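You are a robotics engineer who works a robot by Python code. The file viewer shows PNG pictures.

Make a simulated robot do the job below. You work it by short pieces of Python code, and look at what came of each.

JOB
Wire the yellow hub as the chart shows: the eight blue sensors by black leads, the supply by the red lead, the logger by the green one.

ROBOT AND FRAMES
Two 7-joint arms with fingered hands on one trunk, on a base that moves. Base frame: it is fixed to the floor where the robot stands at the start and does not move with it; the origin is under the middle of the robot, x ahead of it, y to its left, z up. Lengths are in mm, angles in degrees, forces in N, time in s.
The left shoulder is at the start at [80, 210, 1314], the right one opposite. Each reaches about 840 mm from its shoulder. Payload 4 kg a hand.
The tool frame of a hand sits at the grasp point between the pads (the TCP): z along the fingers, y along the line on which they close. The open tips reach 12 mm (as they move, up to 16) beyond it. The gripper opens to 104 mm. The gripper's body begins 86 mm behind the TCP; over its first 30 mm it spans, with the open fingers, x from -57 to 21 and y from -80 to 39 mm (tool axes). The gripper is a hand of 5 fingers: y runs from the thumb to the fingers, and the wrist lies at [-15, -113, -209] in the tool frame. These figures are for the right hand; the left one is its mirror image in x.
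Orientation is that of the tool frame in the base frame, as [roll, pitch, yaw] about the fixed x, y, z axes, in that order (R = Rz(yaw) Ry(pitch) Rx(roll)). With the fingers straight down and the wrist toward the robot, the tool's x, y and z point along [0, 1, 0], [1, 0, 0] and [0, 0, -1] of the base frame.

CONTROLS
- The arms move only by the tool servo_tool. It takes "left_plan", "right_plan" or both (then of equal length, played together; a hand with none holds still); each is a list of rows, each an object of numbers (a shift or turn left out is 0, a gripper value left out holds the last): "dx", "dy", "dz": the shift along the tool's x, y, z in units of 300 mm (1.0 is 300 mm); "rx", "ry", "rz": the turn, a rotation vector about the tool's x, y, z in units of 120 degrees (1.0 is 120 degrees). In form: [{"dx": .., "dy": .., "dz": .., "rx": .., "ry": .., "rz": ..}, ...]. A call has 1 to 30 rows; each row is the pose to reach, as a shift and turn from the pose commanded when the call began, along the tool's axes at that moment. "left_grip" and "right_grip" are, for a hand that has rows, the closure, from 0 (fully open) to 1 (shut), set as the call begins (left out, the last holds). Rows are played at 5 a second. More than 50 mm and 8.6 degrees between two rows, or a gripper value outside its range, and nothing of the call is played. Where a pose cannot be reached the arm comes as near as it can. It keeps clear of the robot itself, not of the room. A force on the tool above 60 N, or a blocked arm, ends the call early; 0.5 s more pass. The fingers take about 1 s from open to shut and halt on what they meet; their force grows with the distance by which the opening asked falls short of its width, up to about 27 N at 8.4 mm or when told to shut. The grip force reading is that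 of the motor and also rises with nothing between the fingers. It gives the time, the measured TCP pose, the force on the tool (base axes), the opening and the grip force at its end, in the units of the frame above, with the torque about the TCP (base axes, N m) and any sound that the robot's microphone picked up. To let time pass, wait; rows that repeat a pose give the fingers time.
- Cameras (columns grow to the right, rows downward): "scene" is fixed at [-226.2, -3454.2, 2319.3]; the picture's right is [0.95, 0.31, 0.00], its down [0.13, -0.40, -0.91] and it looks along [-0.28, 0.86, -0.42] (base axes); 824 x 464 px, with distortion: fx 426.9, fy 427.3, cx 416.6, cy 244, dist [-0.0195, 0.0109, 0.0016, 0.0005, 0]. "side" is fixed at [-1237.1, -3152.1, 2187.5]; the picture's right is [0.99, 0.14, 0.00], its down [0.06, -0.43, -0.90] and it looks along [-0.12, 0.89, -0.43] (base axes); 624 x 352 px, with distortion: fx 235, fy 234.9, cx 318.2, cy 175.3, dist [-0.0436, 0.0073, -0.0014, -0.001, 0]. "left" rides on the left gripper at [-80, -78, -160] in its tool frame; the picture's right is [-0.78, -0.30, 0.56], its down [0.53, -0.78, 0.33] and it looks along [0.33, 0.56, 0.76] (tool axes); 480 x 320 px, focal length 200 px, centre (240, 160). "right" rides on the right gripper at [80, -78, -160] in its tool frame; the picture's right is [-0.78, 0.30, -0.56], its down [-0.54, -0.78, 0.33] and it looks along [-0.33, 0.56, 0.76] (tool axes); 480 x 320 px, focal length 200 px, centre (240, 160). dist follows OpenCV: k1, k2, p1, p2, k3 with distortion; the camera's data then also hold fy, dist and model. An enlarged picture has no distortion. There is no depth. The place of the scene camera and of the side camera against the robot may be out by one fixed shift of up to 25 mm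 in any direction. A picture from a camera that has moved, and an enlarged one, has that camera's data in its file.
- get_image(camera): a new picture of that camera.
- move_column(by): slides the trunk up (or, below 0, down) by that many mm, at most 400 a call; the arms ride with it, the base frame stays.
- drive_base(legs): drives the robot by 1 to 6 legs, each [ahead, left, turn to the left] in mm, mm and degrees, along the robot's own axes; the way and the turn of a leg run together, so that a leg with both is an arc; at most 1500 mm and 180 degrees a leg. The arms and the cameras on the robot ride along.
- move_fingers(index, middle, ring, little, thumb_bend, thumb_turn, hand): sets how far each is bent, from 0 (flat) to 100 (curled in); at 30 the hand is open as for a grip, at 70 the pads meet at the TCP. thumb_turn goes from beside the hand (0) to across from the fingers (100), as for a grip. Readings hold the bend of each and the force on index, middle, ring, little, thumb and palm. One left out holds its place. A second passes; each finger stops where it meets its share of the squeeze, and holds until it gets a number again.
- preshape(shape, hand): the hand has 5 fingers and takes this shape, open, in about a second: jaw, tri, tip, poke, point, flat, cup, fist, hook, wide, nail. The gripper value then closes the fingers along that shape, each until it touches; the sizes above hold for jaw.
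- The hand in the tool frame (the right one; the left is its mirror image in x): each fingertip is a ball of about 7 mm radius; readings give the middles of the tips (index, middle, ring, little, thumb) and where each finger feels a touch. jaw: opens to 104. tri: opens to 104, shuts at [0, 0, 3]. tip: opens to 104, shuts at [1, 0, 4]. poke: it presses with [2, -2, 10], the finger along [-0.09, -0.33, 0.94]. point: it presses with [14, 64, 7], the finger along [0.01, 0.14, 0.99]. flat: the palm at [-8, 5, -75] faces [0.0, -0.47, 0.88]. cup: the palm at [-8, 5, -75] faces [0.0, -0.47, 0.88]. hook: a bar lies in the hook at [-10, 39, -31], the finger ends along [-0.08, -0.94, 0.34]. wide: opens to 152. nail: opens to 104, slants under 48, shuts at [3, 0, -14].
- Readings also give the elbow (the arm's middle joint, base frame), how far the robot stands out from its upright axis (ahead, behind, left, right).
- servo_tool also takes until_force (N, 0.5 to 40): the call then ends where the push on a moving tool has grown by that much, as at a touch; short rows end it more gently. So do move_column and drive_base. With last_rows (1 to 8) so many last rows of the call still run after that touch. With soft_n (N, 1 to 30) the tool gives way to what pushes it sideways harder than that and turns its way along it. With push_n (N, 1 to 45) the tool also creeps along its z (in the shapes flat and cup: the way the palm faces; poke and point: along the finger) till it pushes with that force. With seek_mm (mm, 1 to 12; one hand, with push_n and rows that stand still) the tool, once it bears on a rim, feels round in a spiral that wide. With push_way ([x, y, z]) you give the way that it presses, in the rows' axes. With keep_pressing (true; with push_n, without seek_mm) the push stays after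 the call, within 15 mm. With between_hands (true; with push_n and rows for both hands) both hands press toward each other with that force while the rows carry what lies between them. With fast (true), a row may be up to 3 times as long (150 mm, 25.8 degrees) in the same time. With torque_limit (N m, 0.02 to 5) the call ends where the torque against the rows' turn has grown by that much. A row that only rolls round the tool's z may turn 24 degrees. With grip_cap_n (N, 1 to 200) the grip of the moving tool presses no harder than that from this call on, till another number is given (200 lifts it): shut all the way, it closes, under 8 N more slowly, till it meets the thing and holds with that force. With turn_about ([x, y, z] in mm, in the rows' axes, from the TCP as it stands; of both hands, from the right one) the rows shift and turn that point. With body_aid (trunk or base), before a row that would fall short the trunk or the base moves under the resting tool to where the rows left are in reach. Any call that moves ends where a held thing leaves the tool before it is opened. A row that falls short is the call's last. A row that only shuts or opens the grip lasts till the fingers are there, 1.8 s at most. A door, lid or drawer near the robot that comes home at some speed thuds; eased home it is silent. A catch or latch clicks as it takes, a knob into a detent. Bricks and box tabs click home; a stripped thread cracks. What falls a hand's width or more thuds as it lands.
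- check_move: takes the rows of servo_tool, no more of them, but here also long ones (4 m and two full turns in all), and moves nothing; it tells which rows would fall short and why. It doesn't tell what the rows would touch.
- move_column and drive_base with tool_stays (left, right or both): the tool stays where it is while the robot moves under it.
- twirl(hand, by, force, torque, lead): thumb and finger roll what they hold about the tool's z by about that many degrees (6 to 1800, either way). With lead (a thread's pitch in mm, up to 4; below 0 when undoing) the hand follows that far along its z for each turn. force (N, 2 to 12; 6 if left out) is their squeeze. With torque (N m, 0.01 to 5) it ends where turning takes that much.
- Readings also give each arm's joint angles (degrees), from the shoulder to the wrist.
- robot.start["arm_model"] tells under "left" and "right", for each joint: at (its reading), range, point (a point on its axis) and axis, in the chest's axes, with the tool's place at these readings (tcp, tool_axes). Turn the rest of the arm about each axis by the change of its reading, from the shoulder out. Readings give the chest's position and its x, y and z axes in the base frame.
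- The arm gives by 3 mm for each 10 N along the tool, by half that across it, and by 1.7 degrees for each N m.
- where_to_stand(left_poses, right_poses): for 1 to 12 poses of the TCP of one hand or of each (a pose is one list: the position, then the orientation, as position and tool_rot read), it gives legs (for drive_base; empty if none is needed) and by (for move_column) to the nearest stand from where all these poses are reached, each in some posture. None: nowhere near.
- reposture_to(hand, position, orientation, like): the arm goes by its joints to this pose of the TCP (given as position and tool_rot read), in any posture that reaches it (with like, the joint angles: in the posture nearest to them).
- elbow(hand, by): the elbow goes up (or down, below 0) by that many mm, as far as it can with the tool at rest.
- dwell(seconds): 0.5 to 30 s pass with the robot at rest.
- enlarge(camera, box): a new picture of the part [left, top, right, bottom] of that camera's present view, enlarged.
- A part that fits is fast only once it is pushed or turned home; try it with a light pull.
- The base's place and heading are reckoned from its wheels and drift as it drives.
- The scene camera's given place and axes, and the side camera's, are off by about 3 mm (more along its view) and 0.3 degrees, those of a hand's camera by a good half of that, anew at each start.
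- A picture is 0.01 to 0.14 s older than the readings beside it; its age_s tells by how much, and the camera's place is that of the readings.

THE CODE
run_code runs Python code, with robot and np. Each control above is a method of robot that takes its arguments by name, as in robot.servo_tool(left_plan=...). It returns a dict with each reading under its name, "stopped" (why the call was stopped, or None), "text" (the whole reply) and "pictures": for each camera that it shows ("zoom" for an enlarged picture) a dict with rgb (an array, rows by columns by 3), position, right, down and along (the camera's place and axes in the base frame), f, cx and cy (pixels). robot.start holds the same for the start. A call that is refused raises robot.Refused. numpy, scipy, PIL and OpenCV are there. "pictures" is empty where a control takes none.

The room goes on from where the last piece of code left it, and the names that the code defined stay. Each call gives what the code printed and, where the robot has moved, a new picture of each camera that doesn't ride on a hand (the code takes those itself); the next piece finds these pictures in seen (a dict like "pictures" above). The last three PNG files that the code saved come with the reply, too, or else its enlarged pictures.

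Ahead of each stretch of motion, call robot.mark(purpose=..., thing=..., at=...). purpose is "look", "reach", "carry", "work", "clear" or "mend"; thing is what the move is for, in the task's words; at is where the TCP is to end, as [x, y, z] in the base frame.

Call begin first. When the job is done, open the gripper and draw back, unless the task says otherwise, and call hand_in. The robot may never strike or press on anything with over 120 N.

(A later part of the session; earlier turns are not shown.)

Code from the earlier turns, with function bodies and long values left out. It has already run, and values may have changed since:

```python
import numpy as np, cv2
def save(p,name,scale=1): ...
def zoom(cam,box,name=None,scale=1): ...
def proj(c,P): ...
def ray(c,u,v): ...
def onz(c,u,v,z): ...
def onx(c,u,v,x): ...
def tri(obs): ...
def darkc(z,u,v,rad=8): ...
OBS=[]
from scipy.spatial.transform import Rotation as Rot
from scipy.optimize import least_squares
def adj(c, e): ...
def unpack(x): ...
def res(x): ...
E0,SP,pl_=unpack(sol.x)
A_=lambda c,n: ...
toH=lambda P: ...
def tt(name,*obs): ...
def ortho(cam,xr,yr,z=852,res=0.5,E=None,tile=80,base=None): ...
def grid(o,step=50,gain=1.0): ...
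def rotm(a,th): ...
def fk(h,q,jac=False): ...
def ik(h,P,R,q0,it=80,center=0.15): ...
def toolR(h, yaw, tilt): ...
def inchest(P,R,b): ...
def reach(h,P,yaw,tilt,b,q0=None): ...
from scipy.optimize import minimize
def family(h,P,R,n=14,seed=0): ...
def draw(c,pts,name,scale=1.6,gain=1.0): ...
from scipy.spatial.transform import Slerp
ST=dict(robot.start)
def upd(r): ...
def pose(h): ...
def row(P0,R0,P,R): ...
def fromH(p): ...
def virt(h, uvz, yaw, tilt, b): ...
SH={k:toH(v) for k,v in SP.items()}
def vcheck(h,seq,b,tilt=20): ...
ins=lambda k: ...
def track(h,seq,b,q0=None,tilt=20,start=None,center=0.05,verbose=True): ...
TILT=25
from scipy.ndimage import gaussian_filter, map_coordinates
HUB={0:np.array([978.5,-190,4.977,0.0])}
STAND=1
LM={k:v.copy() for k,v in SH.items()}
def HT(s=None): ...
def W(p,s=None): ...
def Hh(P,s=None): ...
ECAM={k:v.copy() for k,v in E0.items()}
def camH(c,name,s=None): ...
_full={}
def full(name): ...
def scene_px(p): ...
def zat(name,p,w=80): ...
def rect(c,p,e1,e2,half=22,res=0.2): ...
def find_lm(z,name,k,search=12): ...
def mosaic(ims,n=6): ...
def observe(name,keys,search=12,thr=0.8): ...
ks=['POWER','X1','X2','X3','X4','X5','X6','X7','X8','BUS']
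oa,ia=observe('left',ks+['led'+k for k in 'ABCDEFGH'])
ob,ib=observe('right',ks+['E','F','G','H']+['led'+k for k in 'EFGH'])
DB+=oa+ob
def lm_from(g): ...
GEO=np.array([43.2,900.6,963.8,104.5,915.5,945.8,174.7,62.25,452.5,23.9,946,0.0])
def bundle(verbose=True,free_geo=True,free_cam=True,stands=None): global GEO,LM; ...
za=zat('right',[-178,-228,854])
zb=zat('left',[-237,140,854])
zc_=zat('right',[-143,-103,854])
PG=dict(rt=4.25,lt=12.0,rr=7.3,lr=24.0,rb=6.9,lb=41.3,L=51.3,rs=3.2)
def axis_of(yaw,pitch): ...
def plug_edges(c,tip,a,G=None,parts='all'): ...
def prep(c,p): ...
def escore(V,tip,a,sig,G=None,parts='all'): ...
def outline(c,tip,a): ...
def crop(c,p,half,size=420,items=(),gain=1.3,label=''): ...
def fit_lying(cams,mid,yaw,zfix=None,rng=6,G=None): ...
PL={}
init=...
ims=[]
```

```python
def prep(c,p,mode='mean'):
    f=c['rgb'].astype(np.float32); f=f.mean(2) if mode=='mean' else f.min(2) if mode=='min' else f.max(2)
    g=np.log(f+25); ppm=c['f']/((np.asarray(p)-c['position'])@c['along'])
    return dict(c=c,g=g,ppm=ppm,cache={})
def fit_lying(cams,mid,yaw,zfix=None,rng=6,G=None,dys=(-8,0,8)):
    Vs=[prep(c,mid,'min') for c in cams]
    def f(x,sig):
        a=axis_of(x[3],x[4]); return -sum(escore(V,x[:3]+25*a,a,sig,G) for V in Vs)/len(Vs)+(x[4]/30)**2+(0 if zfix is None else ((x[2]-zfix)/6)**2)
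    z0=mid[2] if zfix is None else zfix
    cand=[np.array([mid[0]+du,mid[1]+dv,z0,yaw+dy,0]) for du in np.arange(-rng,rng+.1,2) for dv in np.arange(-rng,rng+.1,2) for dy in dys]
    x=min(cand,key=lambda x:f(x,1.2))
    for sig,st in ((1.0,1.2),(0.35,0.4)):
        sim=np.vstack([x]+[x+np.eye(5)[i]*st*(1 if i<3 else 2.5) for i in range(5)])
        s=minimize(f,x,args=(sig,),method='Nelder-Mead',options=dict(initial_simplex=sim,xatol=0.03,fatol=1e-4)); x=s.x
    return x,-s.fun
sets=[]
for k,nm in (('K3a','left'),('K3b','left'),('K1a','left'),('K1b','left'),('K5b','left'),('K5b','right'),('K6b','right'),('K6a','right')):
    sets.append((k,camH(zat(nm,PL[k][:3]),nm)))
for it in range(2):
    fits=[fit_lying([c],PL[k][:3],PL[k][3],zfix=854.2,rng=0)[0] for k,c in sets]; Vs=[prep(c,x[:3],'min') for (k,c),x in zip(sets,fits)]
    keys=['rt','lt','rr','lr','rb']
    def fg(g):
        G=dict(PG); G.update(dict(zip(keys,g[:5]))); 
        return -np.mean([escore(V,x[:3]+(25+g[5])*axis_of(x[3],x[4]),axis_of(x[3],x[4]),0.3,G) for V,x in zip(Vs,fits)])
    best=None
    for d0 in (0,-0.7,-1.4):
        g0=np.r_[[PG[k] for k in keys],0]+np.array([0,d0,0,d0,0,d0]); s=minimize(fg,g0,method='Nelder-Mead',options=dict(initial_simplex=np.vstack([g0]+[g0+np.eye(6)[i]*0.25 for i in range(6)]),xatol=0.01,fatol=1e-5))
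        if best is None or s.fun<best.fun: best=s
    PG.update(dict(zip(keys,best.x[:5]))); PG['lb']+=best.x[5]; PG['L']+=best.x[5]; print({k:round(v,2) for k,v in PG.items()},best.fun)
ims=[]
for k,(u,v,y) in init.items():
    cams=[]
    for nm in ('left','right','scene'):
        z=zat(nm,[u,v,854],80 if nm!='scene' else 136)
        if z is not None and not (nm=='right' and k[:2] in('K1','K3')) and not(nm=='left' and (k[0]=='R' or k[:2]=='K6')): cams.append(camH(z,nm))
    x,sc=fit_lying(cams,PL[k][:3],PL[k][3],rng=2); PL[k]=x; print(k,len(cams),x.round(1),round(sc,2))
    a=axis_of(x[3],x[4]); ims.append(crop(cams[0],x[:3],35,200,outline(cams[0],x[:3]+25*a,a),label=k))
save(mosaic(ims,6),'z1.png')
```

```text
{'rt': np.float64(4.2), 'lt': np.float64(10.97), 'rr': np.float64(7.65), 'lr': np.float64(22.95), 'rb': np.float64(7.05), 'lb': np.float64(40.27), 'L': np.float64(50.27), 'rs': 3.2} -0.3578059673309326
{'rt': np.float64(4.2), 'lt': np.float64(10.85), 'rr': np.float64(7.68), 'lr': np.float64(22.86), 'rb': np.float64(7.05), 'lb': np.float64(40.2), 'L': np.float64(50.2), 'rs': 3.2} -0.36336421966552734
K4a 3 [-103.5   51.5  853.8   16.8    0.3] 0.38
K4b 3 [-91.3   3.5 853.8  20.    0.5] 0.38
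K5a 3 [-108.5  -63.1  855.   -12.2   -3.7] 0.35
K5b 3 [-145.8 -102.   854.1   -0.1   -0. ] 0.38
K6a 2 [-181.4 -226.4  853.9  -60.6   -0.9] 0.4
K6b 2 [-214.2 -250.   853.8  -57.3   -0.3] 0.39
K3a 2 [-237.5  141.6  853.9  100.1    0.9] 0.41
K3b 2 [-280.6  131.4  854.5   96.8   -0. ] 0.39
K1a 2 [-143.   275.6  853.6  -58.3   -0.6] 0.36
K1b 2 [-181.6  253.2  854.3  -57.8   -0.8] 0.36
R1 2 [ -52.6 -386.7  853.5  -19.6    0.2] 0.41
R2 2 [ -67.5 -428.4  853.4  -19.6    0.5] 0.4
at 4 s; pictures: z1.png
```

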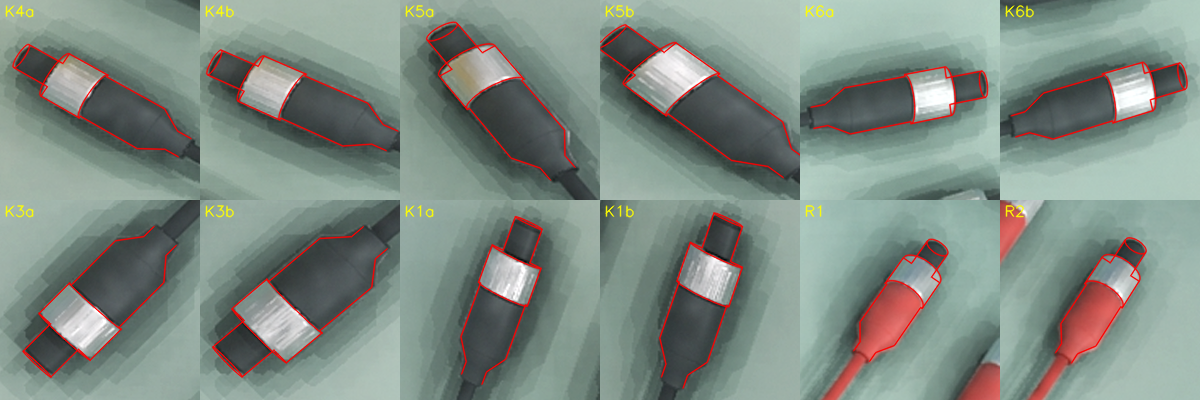

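```python
from math import comb
PP={'right':np.array([0.6,0,3.5]),'left':np.array([-0.6,0,3.5])}
def hp(h):
    """pinch point and tool axes, hub frame"""
    P,R=pose(h); O,Rh=HT(); return Hh(P+R@PP[h]),Rh.T@R
def rows_from(h,pts,Rs):
    P0,R0=pose(h); O,Rh=HT(); out=[]
    for p,R in zip(pts,Rs):
        Rw=Rh@R; out.append(row(P0,R0,W(p)-Rw@PP[h],Rw))
    return out
def curve(h,ctrl,R1,turn=(0.0,1.0),vmax=42,wmax=7.5,nmin=3,via=None,start=None,ease=(1,1)):
    """Bezier from the present pinch point over the control points; eased; the hand turns between the given fractions"""
    p0,R0=hp(h) if start is None else start; C=np.array([p0]+[np.asarray(c,float) for c in ctrl]); n=len(C)-1
    t=np.linspace(0,1,400); B=sum(comb(n,i)*((1-t)**(n-i)*t**i)[:,None]*C[i] for i in range(n+1))
    s=np.r_[0,np.cumsum(np.linalg.norm(np.diff(B,axis=0),axis=1))]; L=s[-1]; fr=s/max(L,1e-9) if L>1e-6 else t
    ks=[R0]+(via or [])+[R1]; seg=np.r_[0,np.cumsum([np.degrees(Rot.from_matrix(a.T@b).magnitude())+1e-6 for a,b in zip(ks[:-1],ks[1:])])]
    sl=Slerp(seg/seg[-1],Rot.from_matrix(ks)); a=np.clip((fr-turn[0])/(turn[1]-turn[0]),0,1); a=0.5*a+0.5*a*a*(3-2*a)
    cost=np.r_[0,np.cumsum(np.maximum(np.diff(s)/vmax,np.diff(a)*seg[-1]/wmax))]+1e-9*t; T=cost[-1]
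    for N in range(nmin,60):
        v=np.minimum(1,np.minimum((np.arange(N)+0.7)/2.5 if ease[0] else 9,(np.arange(N)[::-1]+0.5)/3.0 if ease[1] else 9))*np.ones(N)
        if v.sum()>=T: break
    u=np.cumsum(v)/v.sum()*T; tt=np.interp(u,cost,t)
    pts=np.array([np.interp(tt,t,B[:,i]) for i in range(3)]).T; Rs=sl(np.clip(np.interp(tt,t,a),0,1)).as_matrix()
    return list(pts),list(Rs)
def ypr(h,R):
    f=R[:,0] if h=='right' else -R[:,0]
    return np.degrees([np.arctan2(f[1],f[0]),np.arcsin(f[2]),np.arcsin(R[2,1])])
def brief(h,r=None):
    p,R=hp(h); O,Rh=HT(); s='%s t=%.1f pinch %s yaw/tilt/roll %s F %s T %s w %.1f gf %.1f'%(h,ST['time_s'],p.round(1),ypr(h,R).round(1),(np.array(ST[h+'_ft_force'])@Rh).round(1),(np.array(ST[h+'_wrist_torque'])@Rh).round(2),ST[h+'_width'],ST[h+'_grasp_force'])
    s+='\n   tips %s %s ff %s q %s elbow %s'%(ST[h+'_fingertips'][0],ST[h+'_fingertips'][4],ST[h+'_finger forces'],np.round(ST[h+'_joint angles']).astype(int),Hh(ST[h+'_elbow']).round(0))
    if r is not None:
        known=('time_s','left_position','left_tool_rot','left_ft_force','left_wrist_torque','left_width','left_grasp_force','left_shape','left_bend','left_finger forces','left_fingertips','left_joint angles','left_elbow','trunk travel','robot x','stands out','chest')
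        known+=tuple(k.replace('left_','right_') for k in known)
        ex=[l for l in r['text'].split('\n') if not l.startswith(known)]
        if ex: s+='\n   >> '+' | '.join(ex)
    print(s)
def play(h,pts,Rs,grip=None,check=True,quiet=False,**kw):
    rows=rows_from(h,pts,Rs)
    if check:
        c=robot.check_move(**{h+'_plan':rows})['text']
        if not c.startswith('every row'): raise RuntimeError(c.split('\n')[0])
    if grip is not None: kw[h+'_grip']=grip
    r=upd(robot.servo_tool(**{h+'_plan':rows},**kw))
    if not quiet: brief(h,r)
    return r
def mark(purpose,thing,p): robot.mark(purpose=purpose,thing=thing,at=[round(float(v)) for v in W(p)])
SG=31.0
def pinch_of(x): return x[:3]-(SG-25)*axis_of(x[3],0)
x=PL['K5b']; g=pinch_of(x); Rg=toolR('right',x[3],TILT)
pts,Rs=curve('right',[g+[-25,-20,200],g+[0,0,30]],Rg,turn=(0,0.92))
print(len(pts))
mark('reach','black lead, first plug (for sensor G)',g)
r=play('right',pts,Rs,grip=0.73)
save(full('right'),'z1.png',2)
```

```text
16
right t=8.5 pinch [-152.7 -101.8  884.7] yaw/tilt/roll [ 0.  24.9  0.2] F [ 0.5 -0.1  0.8] T [-0.04  0.    0.02] w 29.2 gf 0.1
   tips [0.3, 18.8, 4.1] [-0.2, -21.4, 3.0] ff [0.0, 0.0, 0.0, 0.1, 0.0, 0.1] q [ 67  25 -97  95 -19 -86 121] elbow [-538. -104. 1042.]
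   >> right joints allow a turn about the tool's z of: [200.0, -360.0]
at 9 s; pictures: scene, side, z1.png
```

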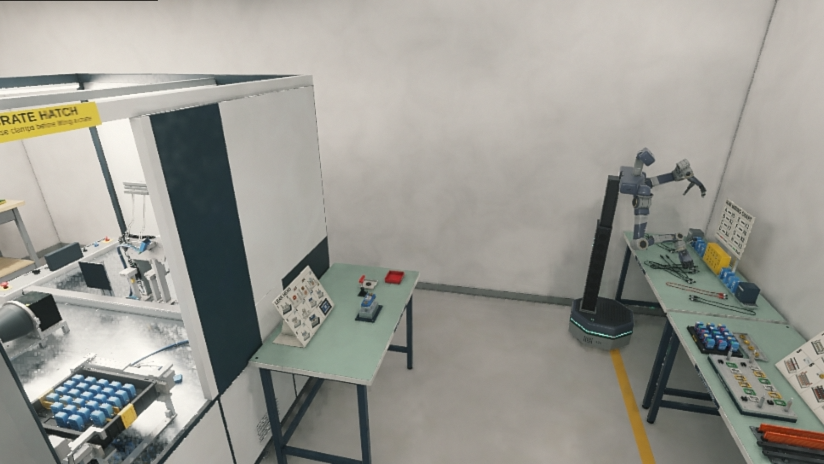

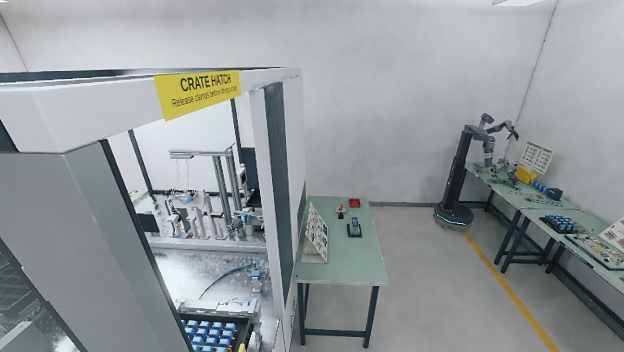

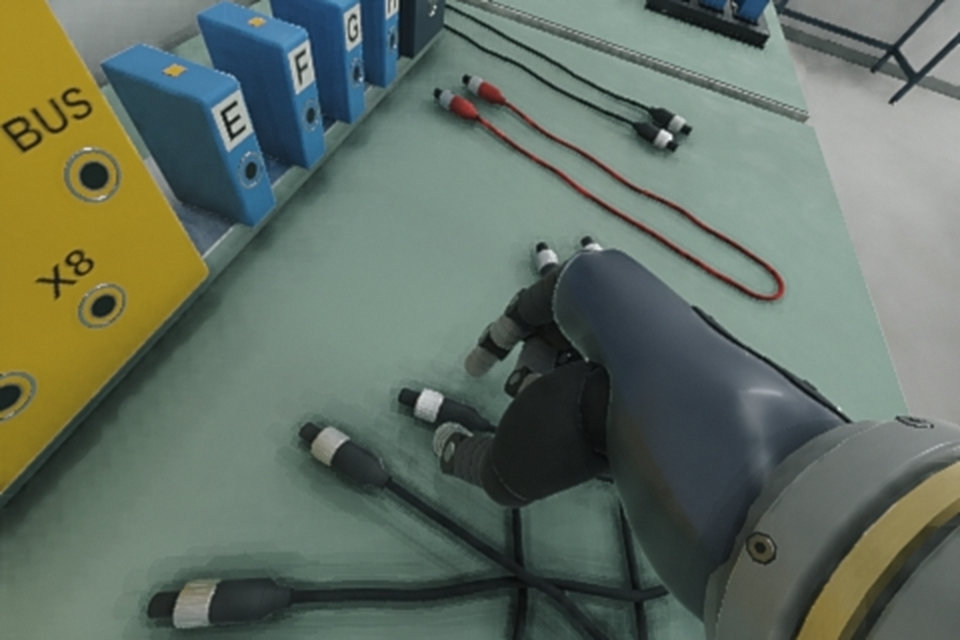

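```python
ob,ib=observe('right',['BUS','X8','E','F','G','ledE','ledF'],search=5)
DB+=ob; bundle()
ims=[]
for k in ('K5b','K5a','K4b'):
    c=camH(zat('right',PL[k][:3]),'right'); cs=[c]
    x1,sc=fit_lying(cs,PL[k][:3],PL[k][3],zfix=853.8,rng=2)
    cs.append(camH(zat('scene',PL[k][:3],136),'scene'))
    x,sc2=fit_lying(cs,PL[k][:3],PL[k][3],rng=2)
    print(k,PL[k].round(1),x1.round(1),round(sc,2),x.round(1),round(sc2,2))
    a=axis_of(x[3],x[4]); ims+=[crop(c_,x[:3],40,330,outline(c_,x[:3]+25*a,a),label=k) for c_ in cs]
save(mosaic(ims[::2]+ims[1::2],3),'z1.png')
zh=zoom('scene',[650,205,720,275],'z2.png',1.3)
```

```text
right BUS 0.91 [ 0.4 -4. ] | right X8 0.91 [ 0.8 -4.6] | right E 0.92 [-0.4 -4.4] | right F 0.92 [-1.2 -4.6] | right G 0.92 [-2.  -4.6] | right ledE 0.93 [ 4.6 -5.4] | right ledF 0.94 [ 5.8 -5.4] | 
n 95 rms 0.09 max 0.42 D GEO [ 43.   904.09 967.07 103.98 919.03 949.09 173.96  62.   450.23  23.1  949.55  -0.04] sd z 1.23
left [-0.02 -0.05  0.02  1.1  -1.97 -0.97] [0.07 0.06 0.06 0.93 0.85 0.89]
right [ 0.14  0.13 -0.02  0.92  0.01  0.43] [0.06 0.05 0.07 0.72 0.66 0.95]
HUB [ 982.1  -189.76    5.05    0.  ] [0.66 0.62 0.08] last pic noise [(('right', 8.5), [-0.01, 0.0, -0.0, 0.06, 0.16, 0.09])]
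K5b [-145.8 -102.   854.1   -0.1   -0. ] [-144.2 -104.8  853.8    4.7    0.8] 0.36 [-145.  -101.8  857.2   -0.6   -0.7] 0.38
K5a [-108.5  -63.1  855.   -12.2   -3.7] [-106.5  -64.   853.8  -11.7   -2.7] 0.37 [-107.7  -63.2  857.8  -11.9   -3.7] 0.38
K4b [-91.3   3.5 853.8  20.    0.5] [-89.5   3.7 853.8  20.    0.3] 0.35 [-90.8   3.1 857.2  20.   -1. ] 0.36
at 9 s; pictures: z1.png, z2.png
```

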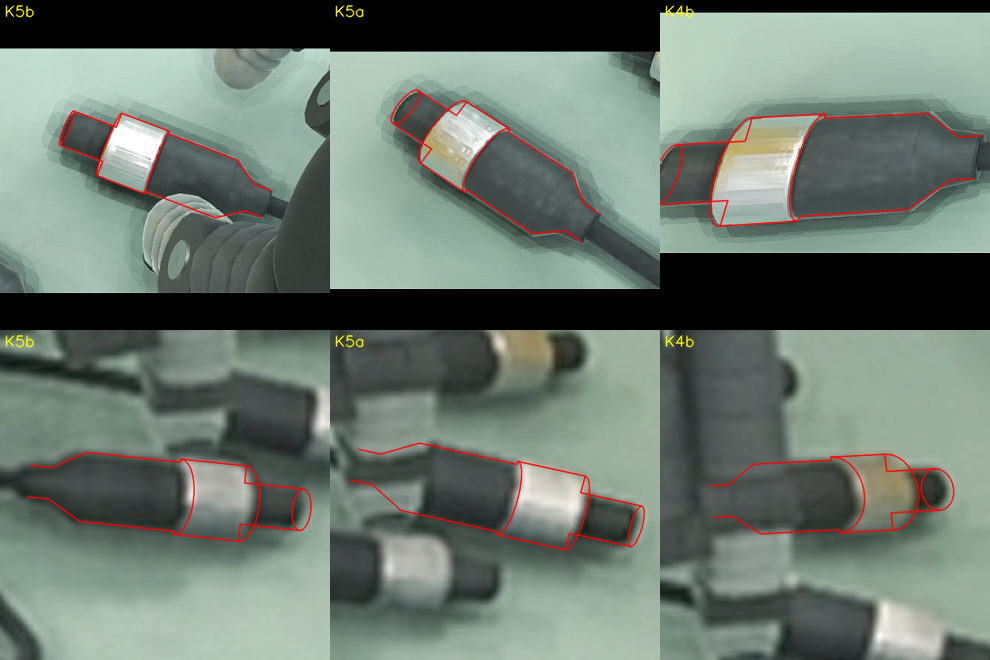

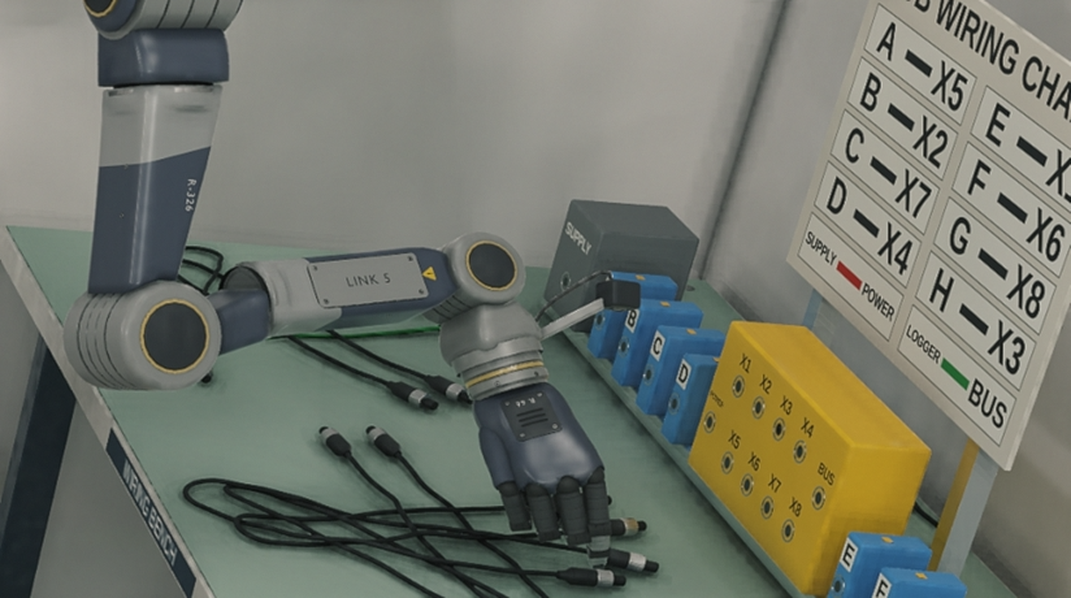

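```python
ZP=857.3
for k in PL: PL[k][2]=ZP; PL[k][:2]*=0.9965
PL['K5b'][:]=[-145,-101.8,ZP,-0.3,0]; PL['K5a'][:]=[-107.7,-63.2,857.8,-12,-3]; PL['K4b'][:]=[-90.8,3.1,ZP,20,0]
PP['right']=np.array([0.3,-0.7,3.5])
x=PL['K5b']; g=pinch_of(x); Rg=toolR('right',x[3],TILT); p0,_=hp('right')
zs=[881,876,871,866,862,859.5,858,857,856.2]
pts=[np.r_[p0[:2]+(g[:2]-p0[:2])*min(1,(i+1)/3),z] for i,z in enumerate(zs)]
r=play('right',pts,[Rg]*len(pts),until_force=3)
def pair(h,p,half=40,items=None,name='z1.png',label=''):
    ims=[]
    for nm in (h,'scene'):
        z=zat(nm,p,110 if nm!='scene' else 136); c=camH(z,nm)
        ims.append(crop(c,p,half,450,items(c) if items else (),label=label))
    save(mosaic(ims,2),name)
pair('right',g)
```

```text
right t=10.7 pinch [-151.5 -101.5  859.8] yaw/tilt/roll [-0.4 25.   0. ] F [-0.2  0.2  1.5] T [-0.01  0.   -0.01] w 27.6 gf 0.1
   tips [0.3, 18.8, 4.1] [0.2, -22.3, 2.7] ff [0.1, 0.0, 0.1, 0.0, 1.2, 0.0] q [ 68  23 -98  91 -20 -82 123] elbow [-536.  -94. 1040.]
   >> right_touch: [-, -, -, -, [-6.4, -23.9, 12.6]] | right joints allow a turn about the tool's z of: [200.0, -100.0] | stopped in row 8 (right hand): the force on the tool changed by as much as was asked; the commanded pose now lies on the row's line, as far along as the tool got
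at 11 s; pictures: scene, side, z1.png
```

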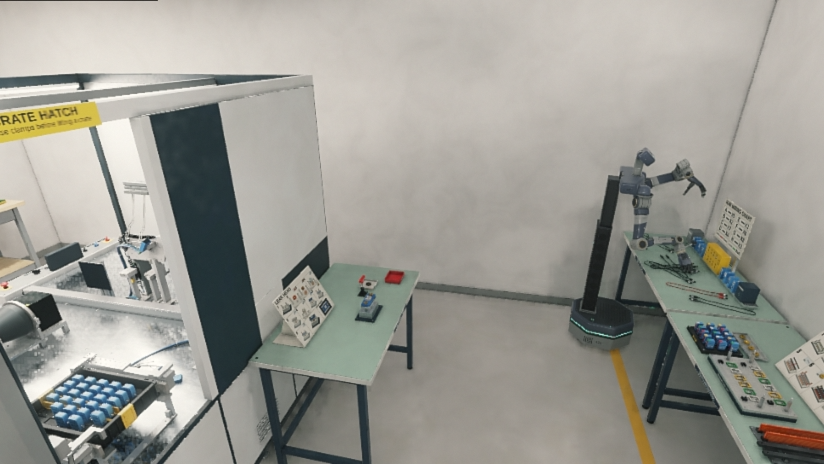

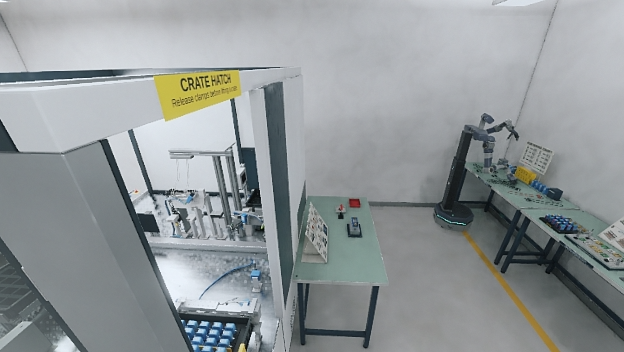

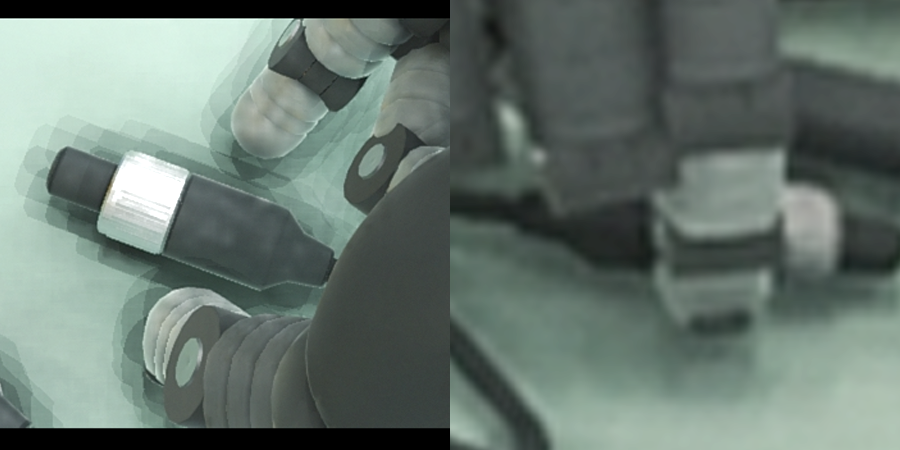

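```python
r=upd(robot.servo_tool(right_plan=[{}],right_grip=1.0)); brief('right',r)
pair('right',g)
```

```text
right t=11.8 pinch [-152.1 -102.6  860. ] yaw/tilt/roll [-0.3 24.9 -0.1] F [0.4 0.6 0. ] T [0.   0.04 0.01] w 8.2 gf 14.4
   tips [0.9, 11.0, 4.2] [1.4, -12.0, 3.5] ff [18.5, 0.0, 0.1, 0.0, 19.1, 0.0] q [ 68  23 -98  91 -20 -82 123] elbow [-536.  -94. 1040.]
   >> left_mean force: [-0.07, -0.02, 0.24] | right_mean force: [-0.01, -0.05, 1.69] | right_touch: [[-0.9, 7.0, 5.3], -, -, -, [1.6, -7.7, 4.0]] | right joints allow a turn about the tool's z of: [200.0, -100.0]
at 12 s; pictures: scene, side, z1.png
```

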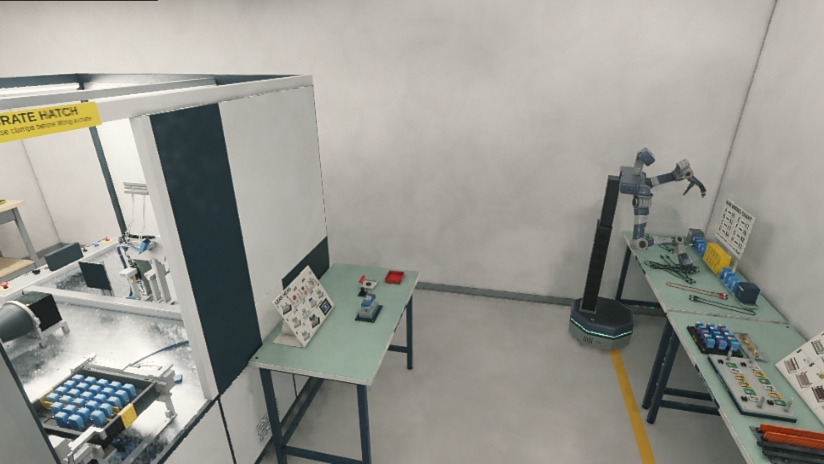

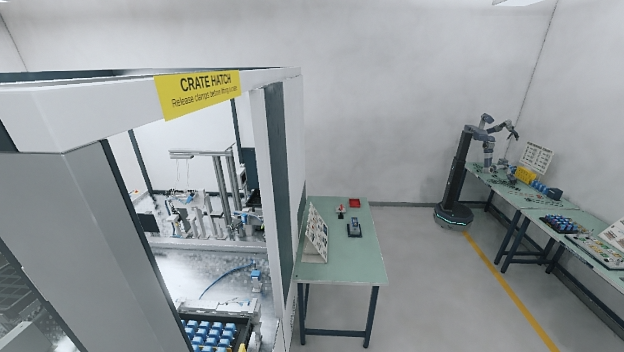

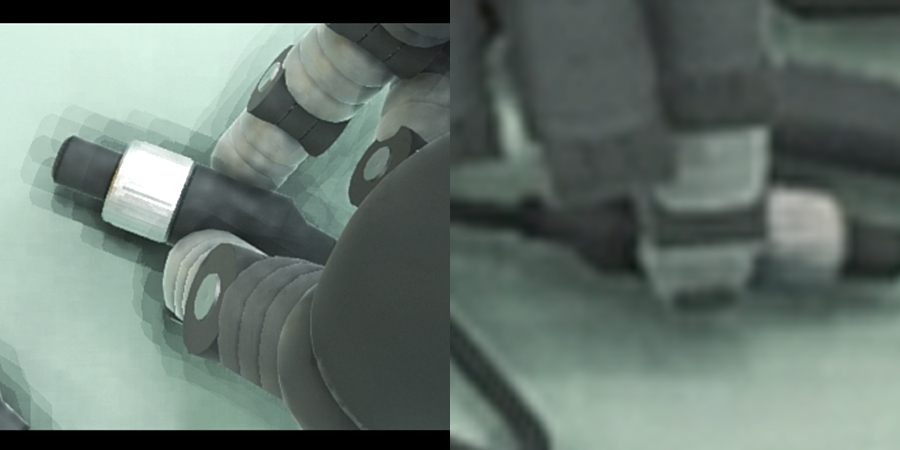

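```python
def fit_held(h,use_scene=True,name='z1.png',sock=None,guess=None,parts='ring',show=True):
    p,R=hp(h); yw,tl,_=ypr(h,R); a0=axis_of(yw,tl-TILT)
    m0=p+R@np.array([0,0,1.5])+a0*(SG-15) if guess is None else guess   # point 15 mm behind the tip
    cs=[camH(zat(h,m0,80),h)]
    if use_scene: cs.append(camH(zat('scene',m0,136),'scene'))
    Vs=[prep(c,m0,'mean') for c in cs]; tips=np.array(ST[h+'_fingertips']); ym=0.5*((tips[0,1]+tips[4,1])/2)+0.5*PP[h][1]
    def pen(x):
        a=axis_of(x[3],x[4]); q=R.T@(x[:3]-p)+PP[h]; at=R.T@a; s=-(q[0]-PP[h][0])/at[0]; c=q+s*at
        return ((c[1]-ym)/8)**2+((c[2]-5)/20)**2+((x[3]-yw)/60)**2+((x[4]-(tl-TILT))/100)**2
    wts=[1.0,0.8]
    def f(x,sig):
        a=axis_of(x[3],x[4]); return -sum(w*escore(V,x[:3]+15*a,a,sig,None,parts) for V,w in zip(Vs,wts))+pen(x)
    piv=m0-a0*(SG-15); cand=[]
    for ds in np.arange(-6,6.1,2):
        for dp in (-12,-6,0,6,12):
            for dy in (-6,0,6):
                for dz in (-2,0,2):
                    a=axis_of(yw+dy,tl-TILT+dp); cand.append(np.r_[piv+a*(SG-15+ds)+[0,0,dz],yw+dy,tl-TILT+dp])
    cand.sort(key=lambda x:f(x,1.2)); best=None
    for x in cand[:3]:
        for sig,st in ((0.9,1.0),(0.3,0.35)):
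            sim=np.vstack([x]+[x+np.eye(5)[i]*st*(1 if i<3 else 3) for i in range(5)])
            s=minimize(f,x,args=(sig,),method='Nelder-Mead',options=dict(initial_simplex=sim,xatol=0.02,fatol=1e-4)); x=s.x
        if best is None or s.fun<best.fun: best=s
    x=best.x; a=axis_of(x[3],x[4]); tip=x[:3]+15*a
    sc=[round(float(escore(V,tip,a,0.3,None,parts)),2) for V in Vs]
    tt=R.T@(tip-p)+PP[h]; at=R.T@a; s=-(tt[0]-PP[h][0])/at[0]
    print('held: tip',tip.round(1),'yaw,pitch',x[3:].round(1),'scores',sc,'grip point (tool)',(tt+s*at).round(1),'s %.1f'%abs(s),'' if sock is None else 'tip-socket %s'%(tip-LM[sock]).round(1))
    if show:
        th=np.linspace(0,2*np.pi,30); ex=[] if sock is None else [(LM[sock]+np.c_[0*th,4.8*np.cos(th),4.8*np.sin(th)],(0,255,255))]
        save(mosaic([crop(c,tip-a*12,36,400,outline(c,tip,a)+ex) for c in cs],len(cs)),name)
    return tip,a
p0,_=hp('right'); e=LM['G']+[-10-SG,0,2]
pts,Rs=curve('right',[p0+[0,0,75],e+[-60,0,25],e],toolR('right',0,TILT),vmax=32)
mark('carry','black lead plug to sensor G',LM['G']+[-20,0,2])
r=play('right',pts,Rs)
tip,a=fit_held('right',sock='G')
save(full('right'),'z2.png',2)
```

```text
right t=14.8 pinch [ -41.2 -297.   903.5] yaw/tilt/roll [-0.  25.3 -0.4] F [ 0.7 -0.6  0.3] T [-0.   -0.02  0.  ] w 8.3 gf 12.6
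   tips [0.9, 11.0, 4.2] [0.2, -13.4, 3.2] ff [10.0, 0.0, 0.0, 0.1, 9.8, 0.0] q [ 50  49 -71  60   6 -62 107] elbow [-445. -176. 1113.]
   >> right_touch: [[0.5, 7.8, 5.1], -, -, -, [-1.4, -7.6, 5.1]] | right joints allow a turn about the tool's z of: [70.0, -130.0]
held: tip [  -8.8 -295.9  899.2] yaw,pitch [ 2.4 -0.6] scores [0.58, 0.25] grip point (tool) [ 0.3 -0.5  7.9] s 30.5 tip-socket [-8.8  2.  -4.9]
at 15 s; pictures: scene, side, z1.png, z2.png
```

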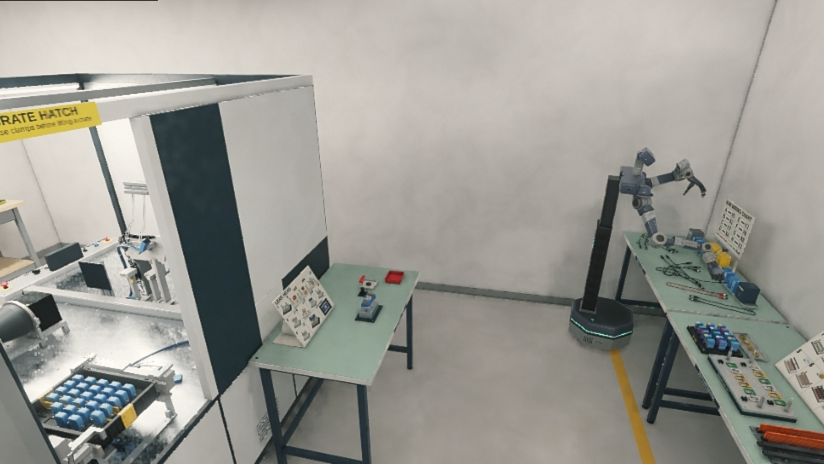

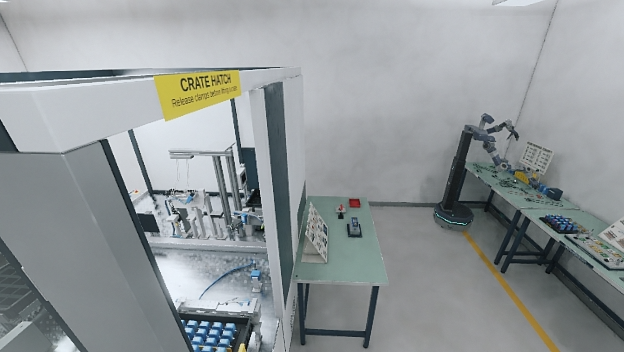

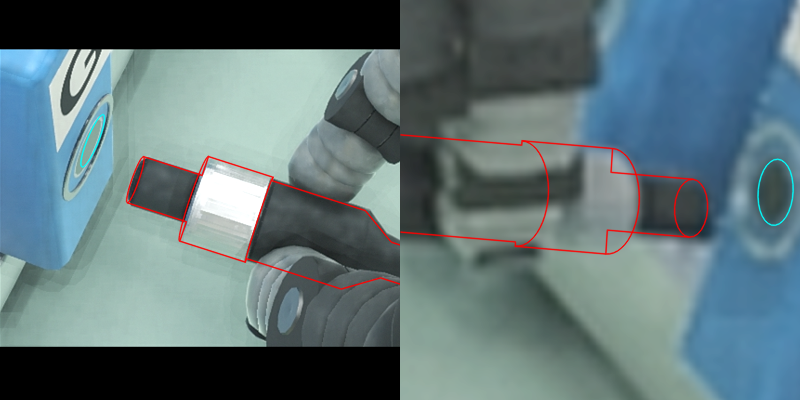

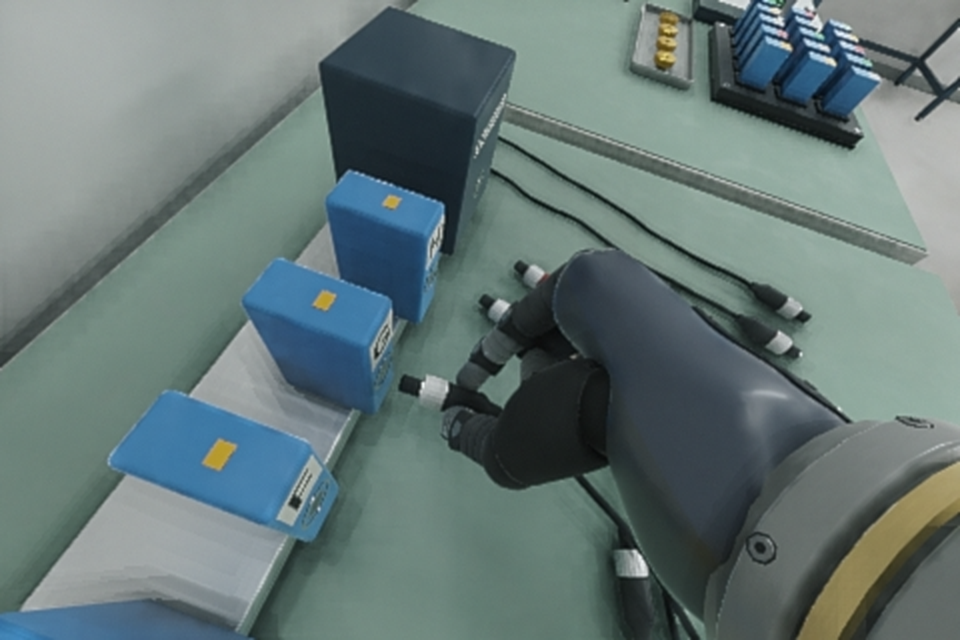

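```python
def aligned(h,tip,a,sock,depth,off=(0,0),keep=0.0):
    """pinch pose that puts the pin on the socket's axis, its end `depth` inside"""
    p,R=hp(h); ax=np.cross(a,[1,0,0]); Q=Rot.from_rotvec(ax/max(np.linalg.norm(ax),1e-9)*np.arccos(np.clip(a[0],-1,1))*(1-keep)).as_matrix()
    return LM[sock]+[depth,off[0],off[1]]-Q@(tip-p),Q@R
def feed_rows(h,tip,a,sock,depths,off=(0,0),pre=-3.0):
    p0,R0=hp(h); p1,R1=aligned(h,tip,a,sock,pre,off); sl=Slerp([0,1],Rot.from_matrix([R0,R1]))
    n=max(2,int(np.degrees(Rot.from_matrix(R0.T@R1).magnitude())/4)+1,int(np.linalg.norm(p1-p0)/4.5)+1)
    pts=[];Rs=[]
    for i in range(1,n+1):
        f=i/n; g=1-(1-f)**2; pts.append(p0+(p1-p0)*[f,g,g]); Rs.append(sl(g).as_matrix())
    for d in depths: pts.append(p1+[d-pre,0,0]); Rs.append(R1)
    return pts,Rs
ob,ib=observe('right',['ledF','ledG','ledH'],search=5); DB+=ob; bundle()
tip,a=fit_held('right',sock='G',show=False)
pts,Rs=feed_rows('right',tip,a,'G',[-1.5,0,1.5,3,4.5,6,7,8,9,10,11,12])
PIN0=pts[-1][0]-12
mark('work','black lead plug into sensor G',LM['G']+[-20,0,2])
r=play('right',pts,Rs,until_force=5)
print('depth by pose',hp('right')[0][0]-PIN0)
tip2,a2=fit_held('right',sock='G')
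```

```text
right ledF 0.9 [-1.4 -0.4] | right ledG 0.91 [-1.4 -0.2] | right ledH 0.92 [-1.4 -0. ] | 
n 98 rms 0.09 max 0.41 D GEO [ 42.95 904.72 967.64 103.87 919.65 949.67 173.77  61.93 449.71  23.09 950.13  -0.03] sd z 1.13
left [-0.05 -0.06 -0.02  1.16 -2.02 -0.94] [0.07 0.05 0.06 0.94 0.86 0.89]
right [ 0.16  0.1  -0.08  1.04 -0.46  0.45] [0.06 0.05 0.06 0.67 0.62 0.94]
HUB [ 981.89 -189.47    5.11    0.  ] [0.64 0.63 0.08] last pic noise [(('right', 14.8), [0.02, 0.0, -0.01, 0.23, -0.29, 0.17])]
held: tip [  -7.2 -297.6  899.1] yaw,pitch [-1.2 -5.5] scores [0.01, 0.15] grip point (tool) [ 0.3 -1.   4.7] s 33.8 tip-socket [-7.2 -0.  -5.6]
right t=19.4 pinch [ -41.7 -297.5  903. ] yaw/tilt/roll [-0.2 25.1 -0.4] F [-0.  -0.1  0.4] T [ 0.03 -0.    0.  ] w 0.0 gf 27.1
   tips [3.6, -11.1, -2.6] [-6.9, 6.2, -2.1] ff [0.0, 0.0, 0.0, 0.1, 0.0, 0.0] q [ 50  49 -71  60   6 -62 107] elbow [-449. -176. 1112.]
   >> right joints allow a turn about the tool's z of: [70.0, -130.0] | stopped in row 1 (right hand): the held thing left the tool; the commanded pose is now the measured one
depth by pose -7.2590921949412035
held: tip [ -13.6 -297.6  899.7] yaw,pitch [-1.  -5.1] scores [0.07, 0.06] grip point (tool) [ 0.3 -1.1  4.4] s 27.8 tip-socket [-13.6   0.   -5. ]
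at 20 s; pictures: scene, side, z1.png
```

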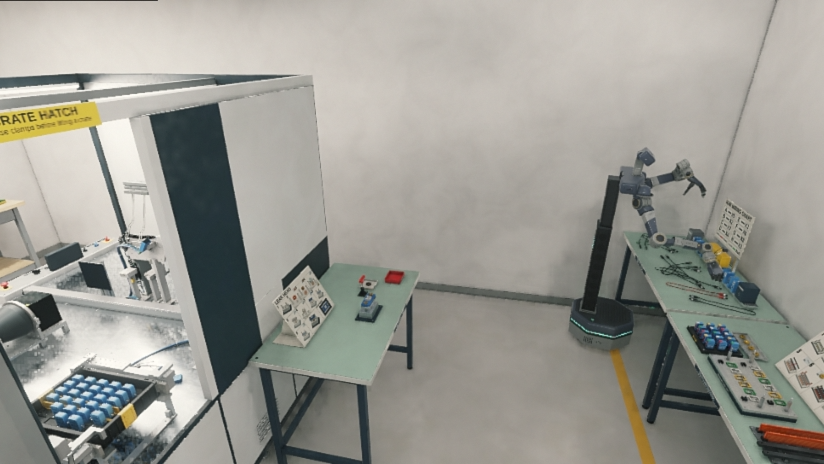

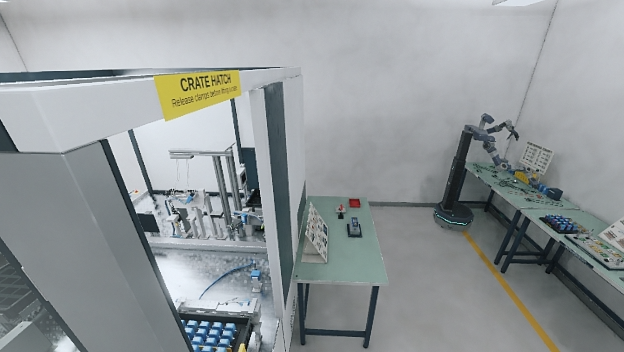

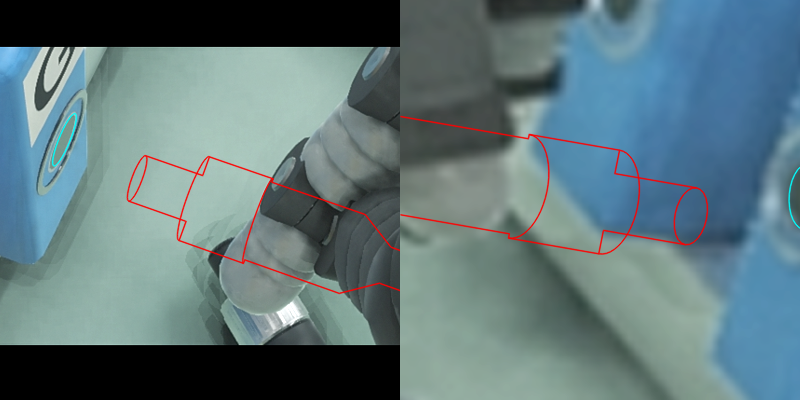

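```python
save(full('right'),'z1.png',2)
z=zoom('right',[190,150,290,250],'z2.png',2)
zh=zoom('scene',[685,255,745,300],'z3.png',1.3)
```

```text
at 20 s; pictures: z1.png, z2.png, z3.png
```

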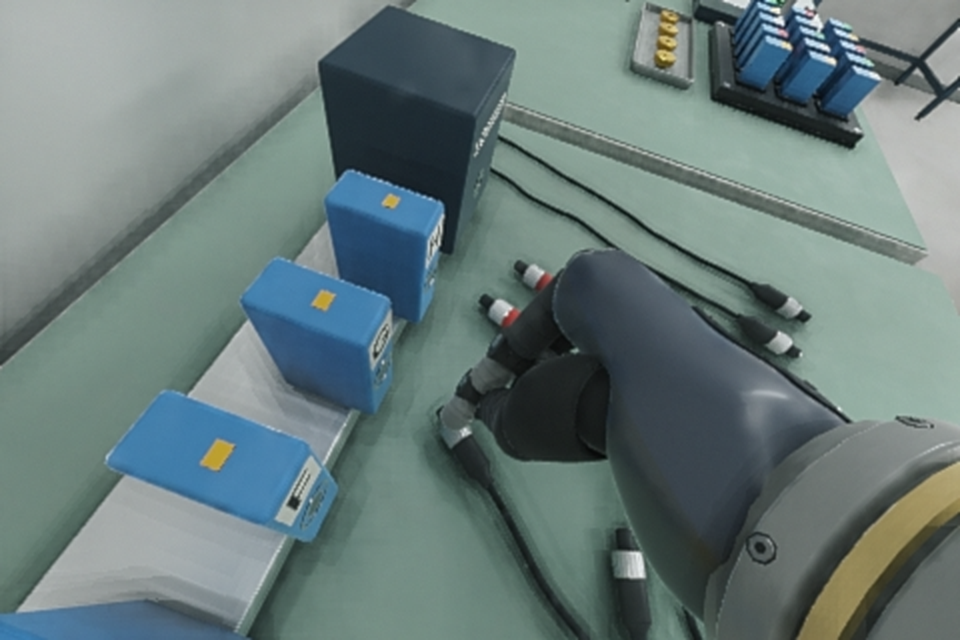

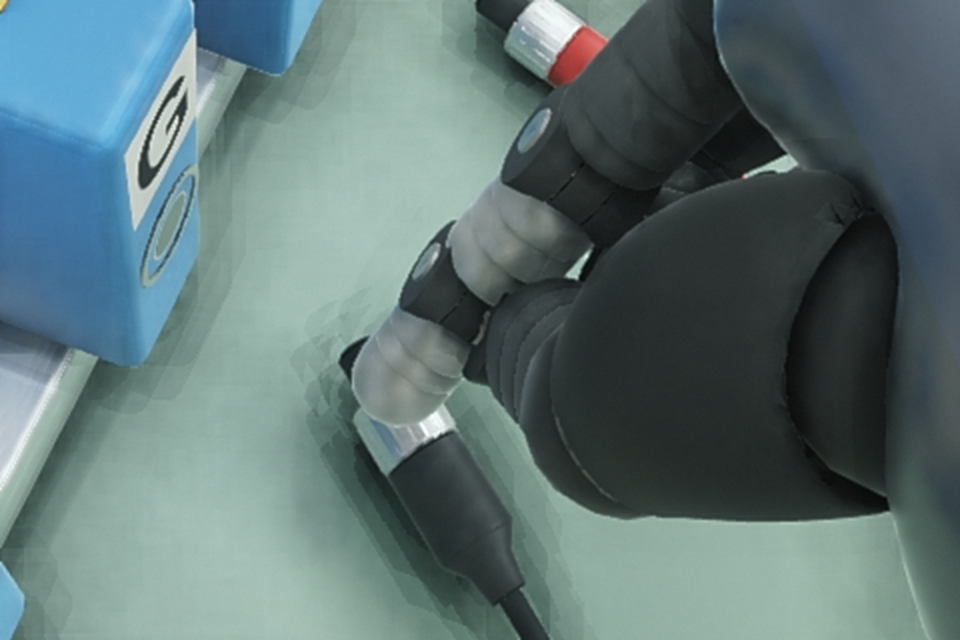

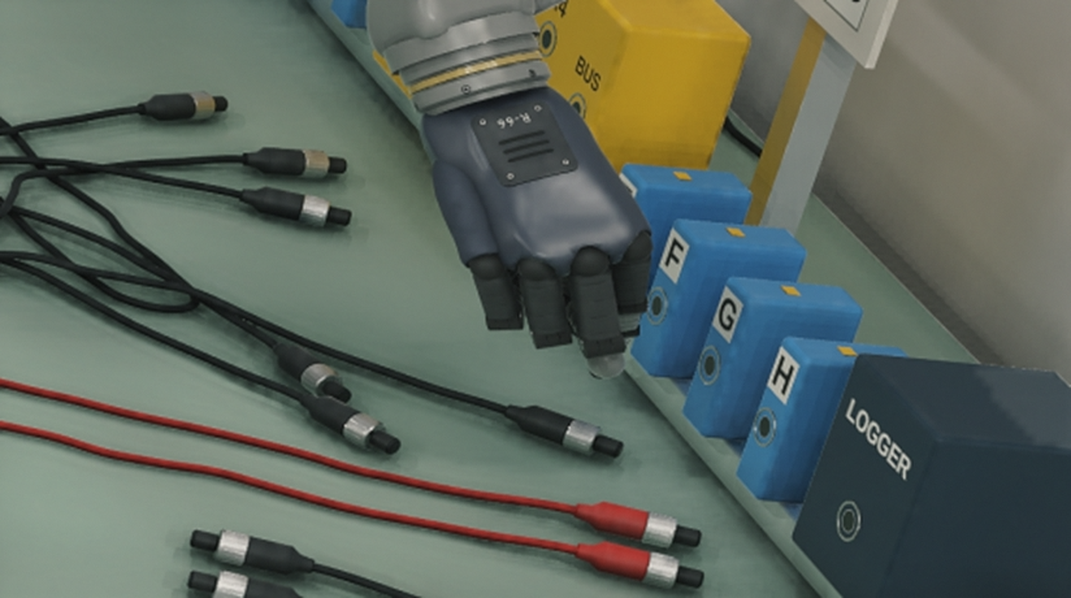

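```python
c=camH(full('right'),'right'); m=onz(c,462/2,446/2,858); print(m, onz(c,490/2,485/2,858))
cs=[camH(zat('right',m,80),'right'),camH(zat('scene',m,136),'scene')]
x,sc=fit_lying(cs,m,-35); PL['K5b']=x; print(x.round(1),sc)
mark('mend','black lead plug that slipped (for sensor G)',pinch_of(x))
r=upd(robot.preshape(shape='nail',hand='right')); brief('right',r); print(ST['right_fingertips'],ST['right_bend'])
```

```text
[ -49.2935915  -289.99308358  858.        ] [ -70.44957286 -275.54142937  858.        ]
[ -50.3 -291.4  857.2  -38.4   -0.2] 0.3786908272859117
right t=20.4 pinch [ -41.8 -297.6  903.2] yaw/tilt/roll [-0.2 25.1 -0.4] F [0.4 0.6 0.2] T [-0.02  0.01 -0.04] w 95.7 gf 0.0
   tips [0.1, 55.7, 2.7] [-0.8, -58.0, 1.7] ff [0.1, 0.0, 0.1, 0.0, 0.1, 0.0] q [ 50  49 -71  60   6 -62 107] elbow [-449. -176. 1112.]
[[0.1, 55.7, 2.7], [-7.9, -3.2, -47.5], [-25.2, -6.4, -56.8], [-37.5, -7.8, -62.2], [-0.8, -58.0, 1.7]] [33.0, 93.0, 96.0, 97.0, 31.0, 98.0]
at 20 s; pictures: scene, side, 313_zoom.png, 314_zoom.png
```

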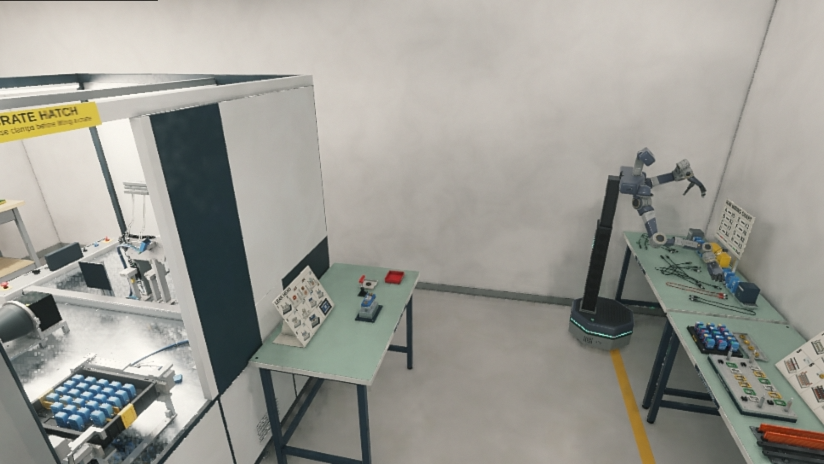

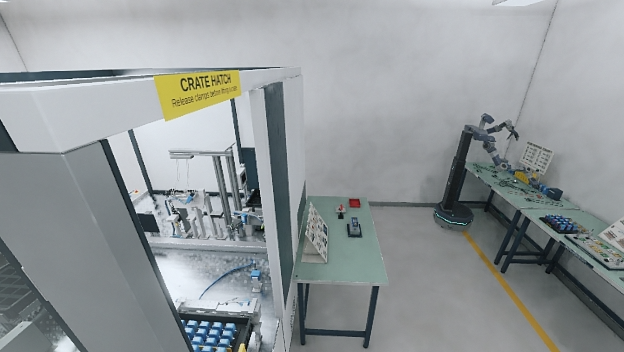

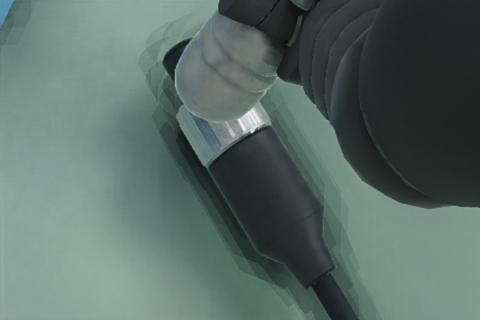

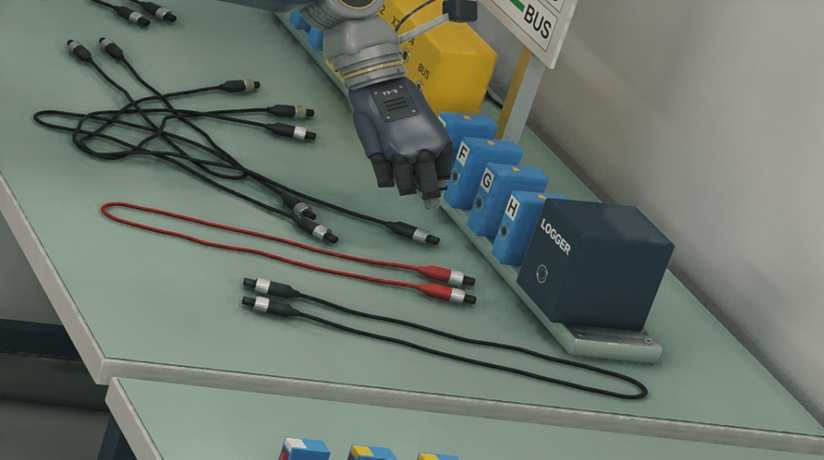

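```python
TILT=10
x=PL['K5b']; g=pinch_of(x); Rg=toolR('right',x[3],TILT)
pts,Rs=curve('right',[g+[-3,0,32],g+[0,0,22]],Rg)
r=play('right',pts,Rs,grip=0.76); print(ST['right_fingertips'],ST['right_bend'])
p,R=hp('right')
pair('right',p+[0,0,8],half=50)
```

```text
right t=23.6 pinch [ -53.4 -286.7  880.6] yaw/tilt/roll [-38.2  10.1  -0. ] F [-0.5  0.3  0.4] T [ 0.03 -0.01  0.01] w 25.6 gf 0.0
   tips [1.9, 19.7, -14.7] [2.5, -20.9, -15.3] ff [0.1, 0.0, 0.0, 0.0, 0.0, 0.1] q [ 15  65 -55  10  14 -80 126] elbow [-308.  -98. 1179.]
   >> right joints allow a turn about the tool's z of: [0.0, -110.0]
[[1.9, 19.7, -14.7], [-7.9, -3.2, -47.5], [-25.6, -7.2, -54.9], [-37.5, -7.8, -62.2], [2.5, -20.9, -15.3]] [71.0, 93.0, 95.0, 96.0, 50.0, 100.0]
at 24 s; pictures: scene, side, z1.png
```

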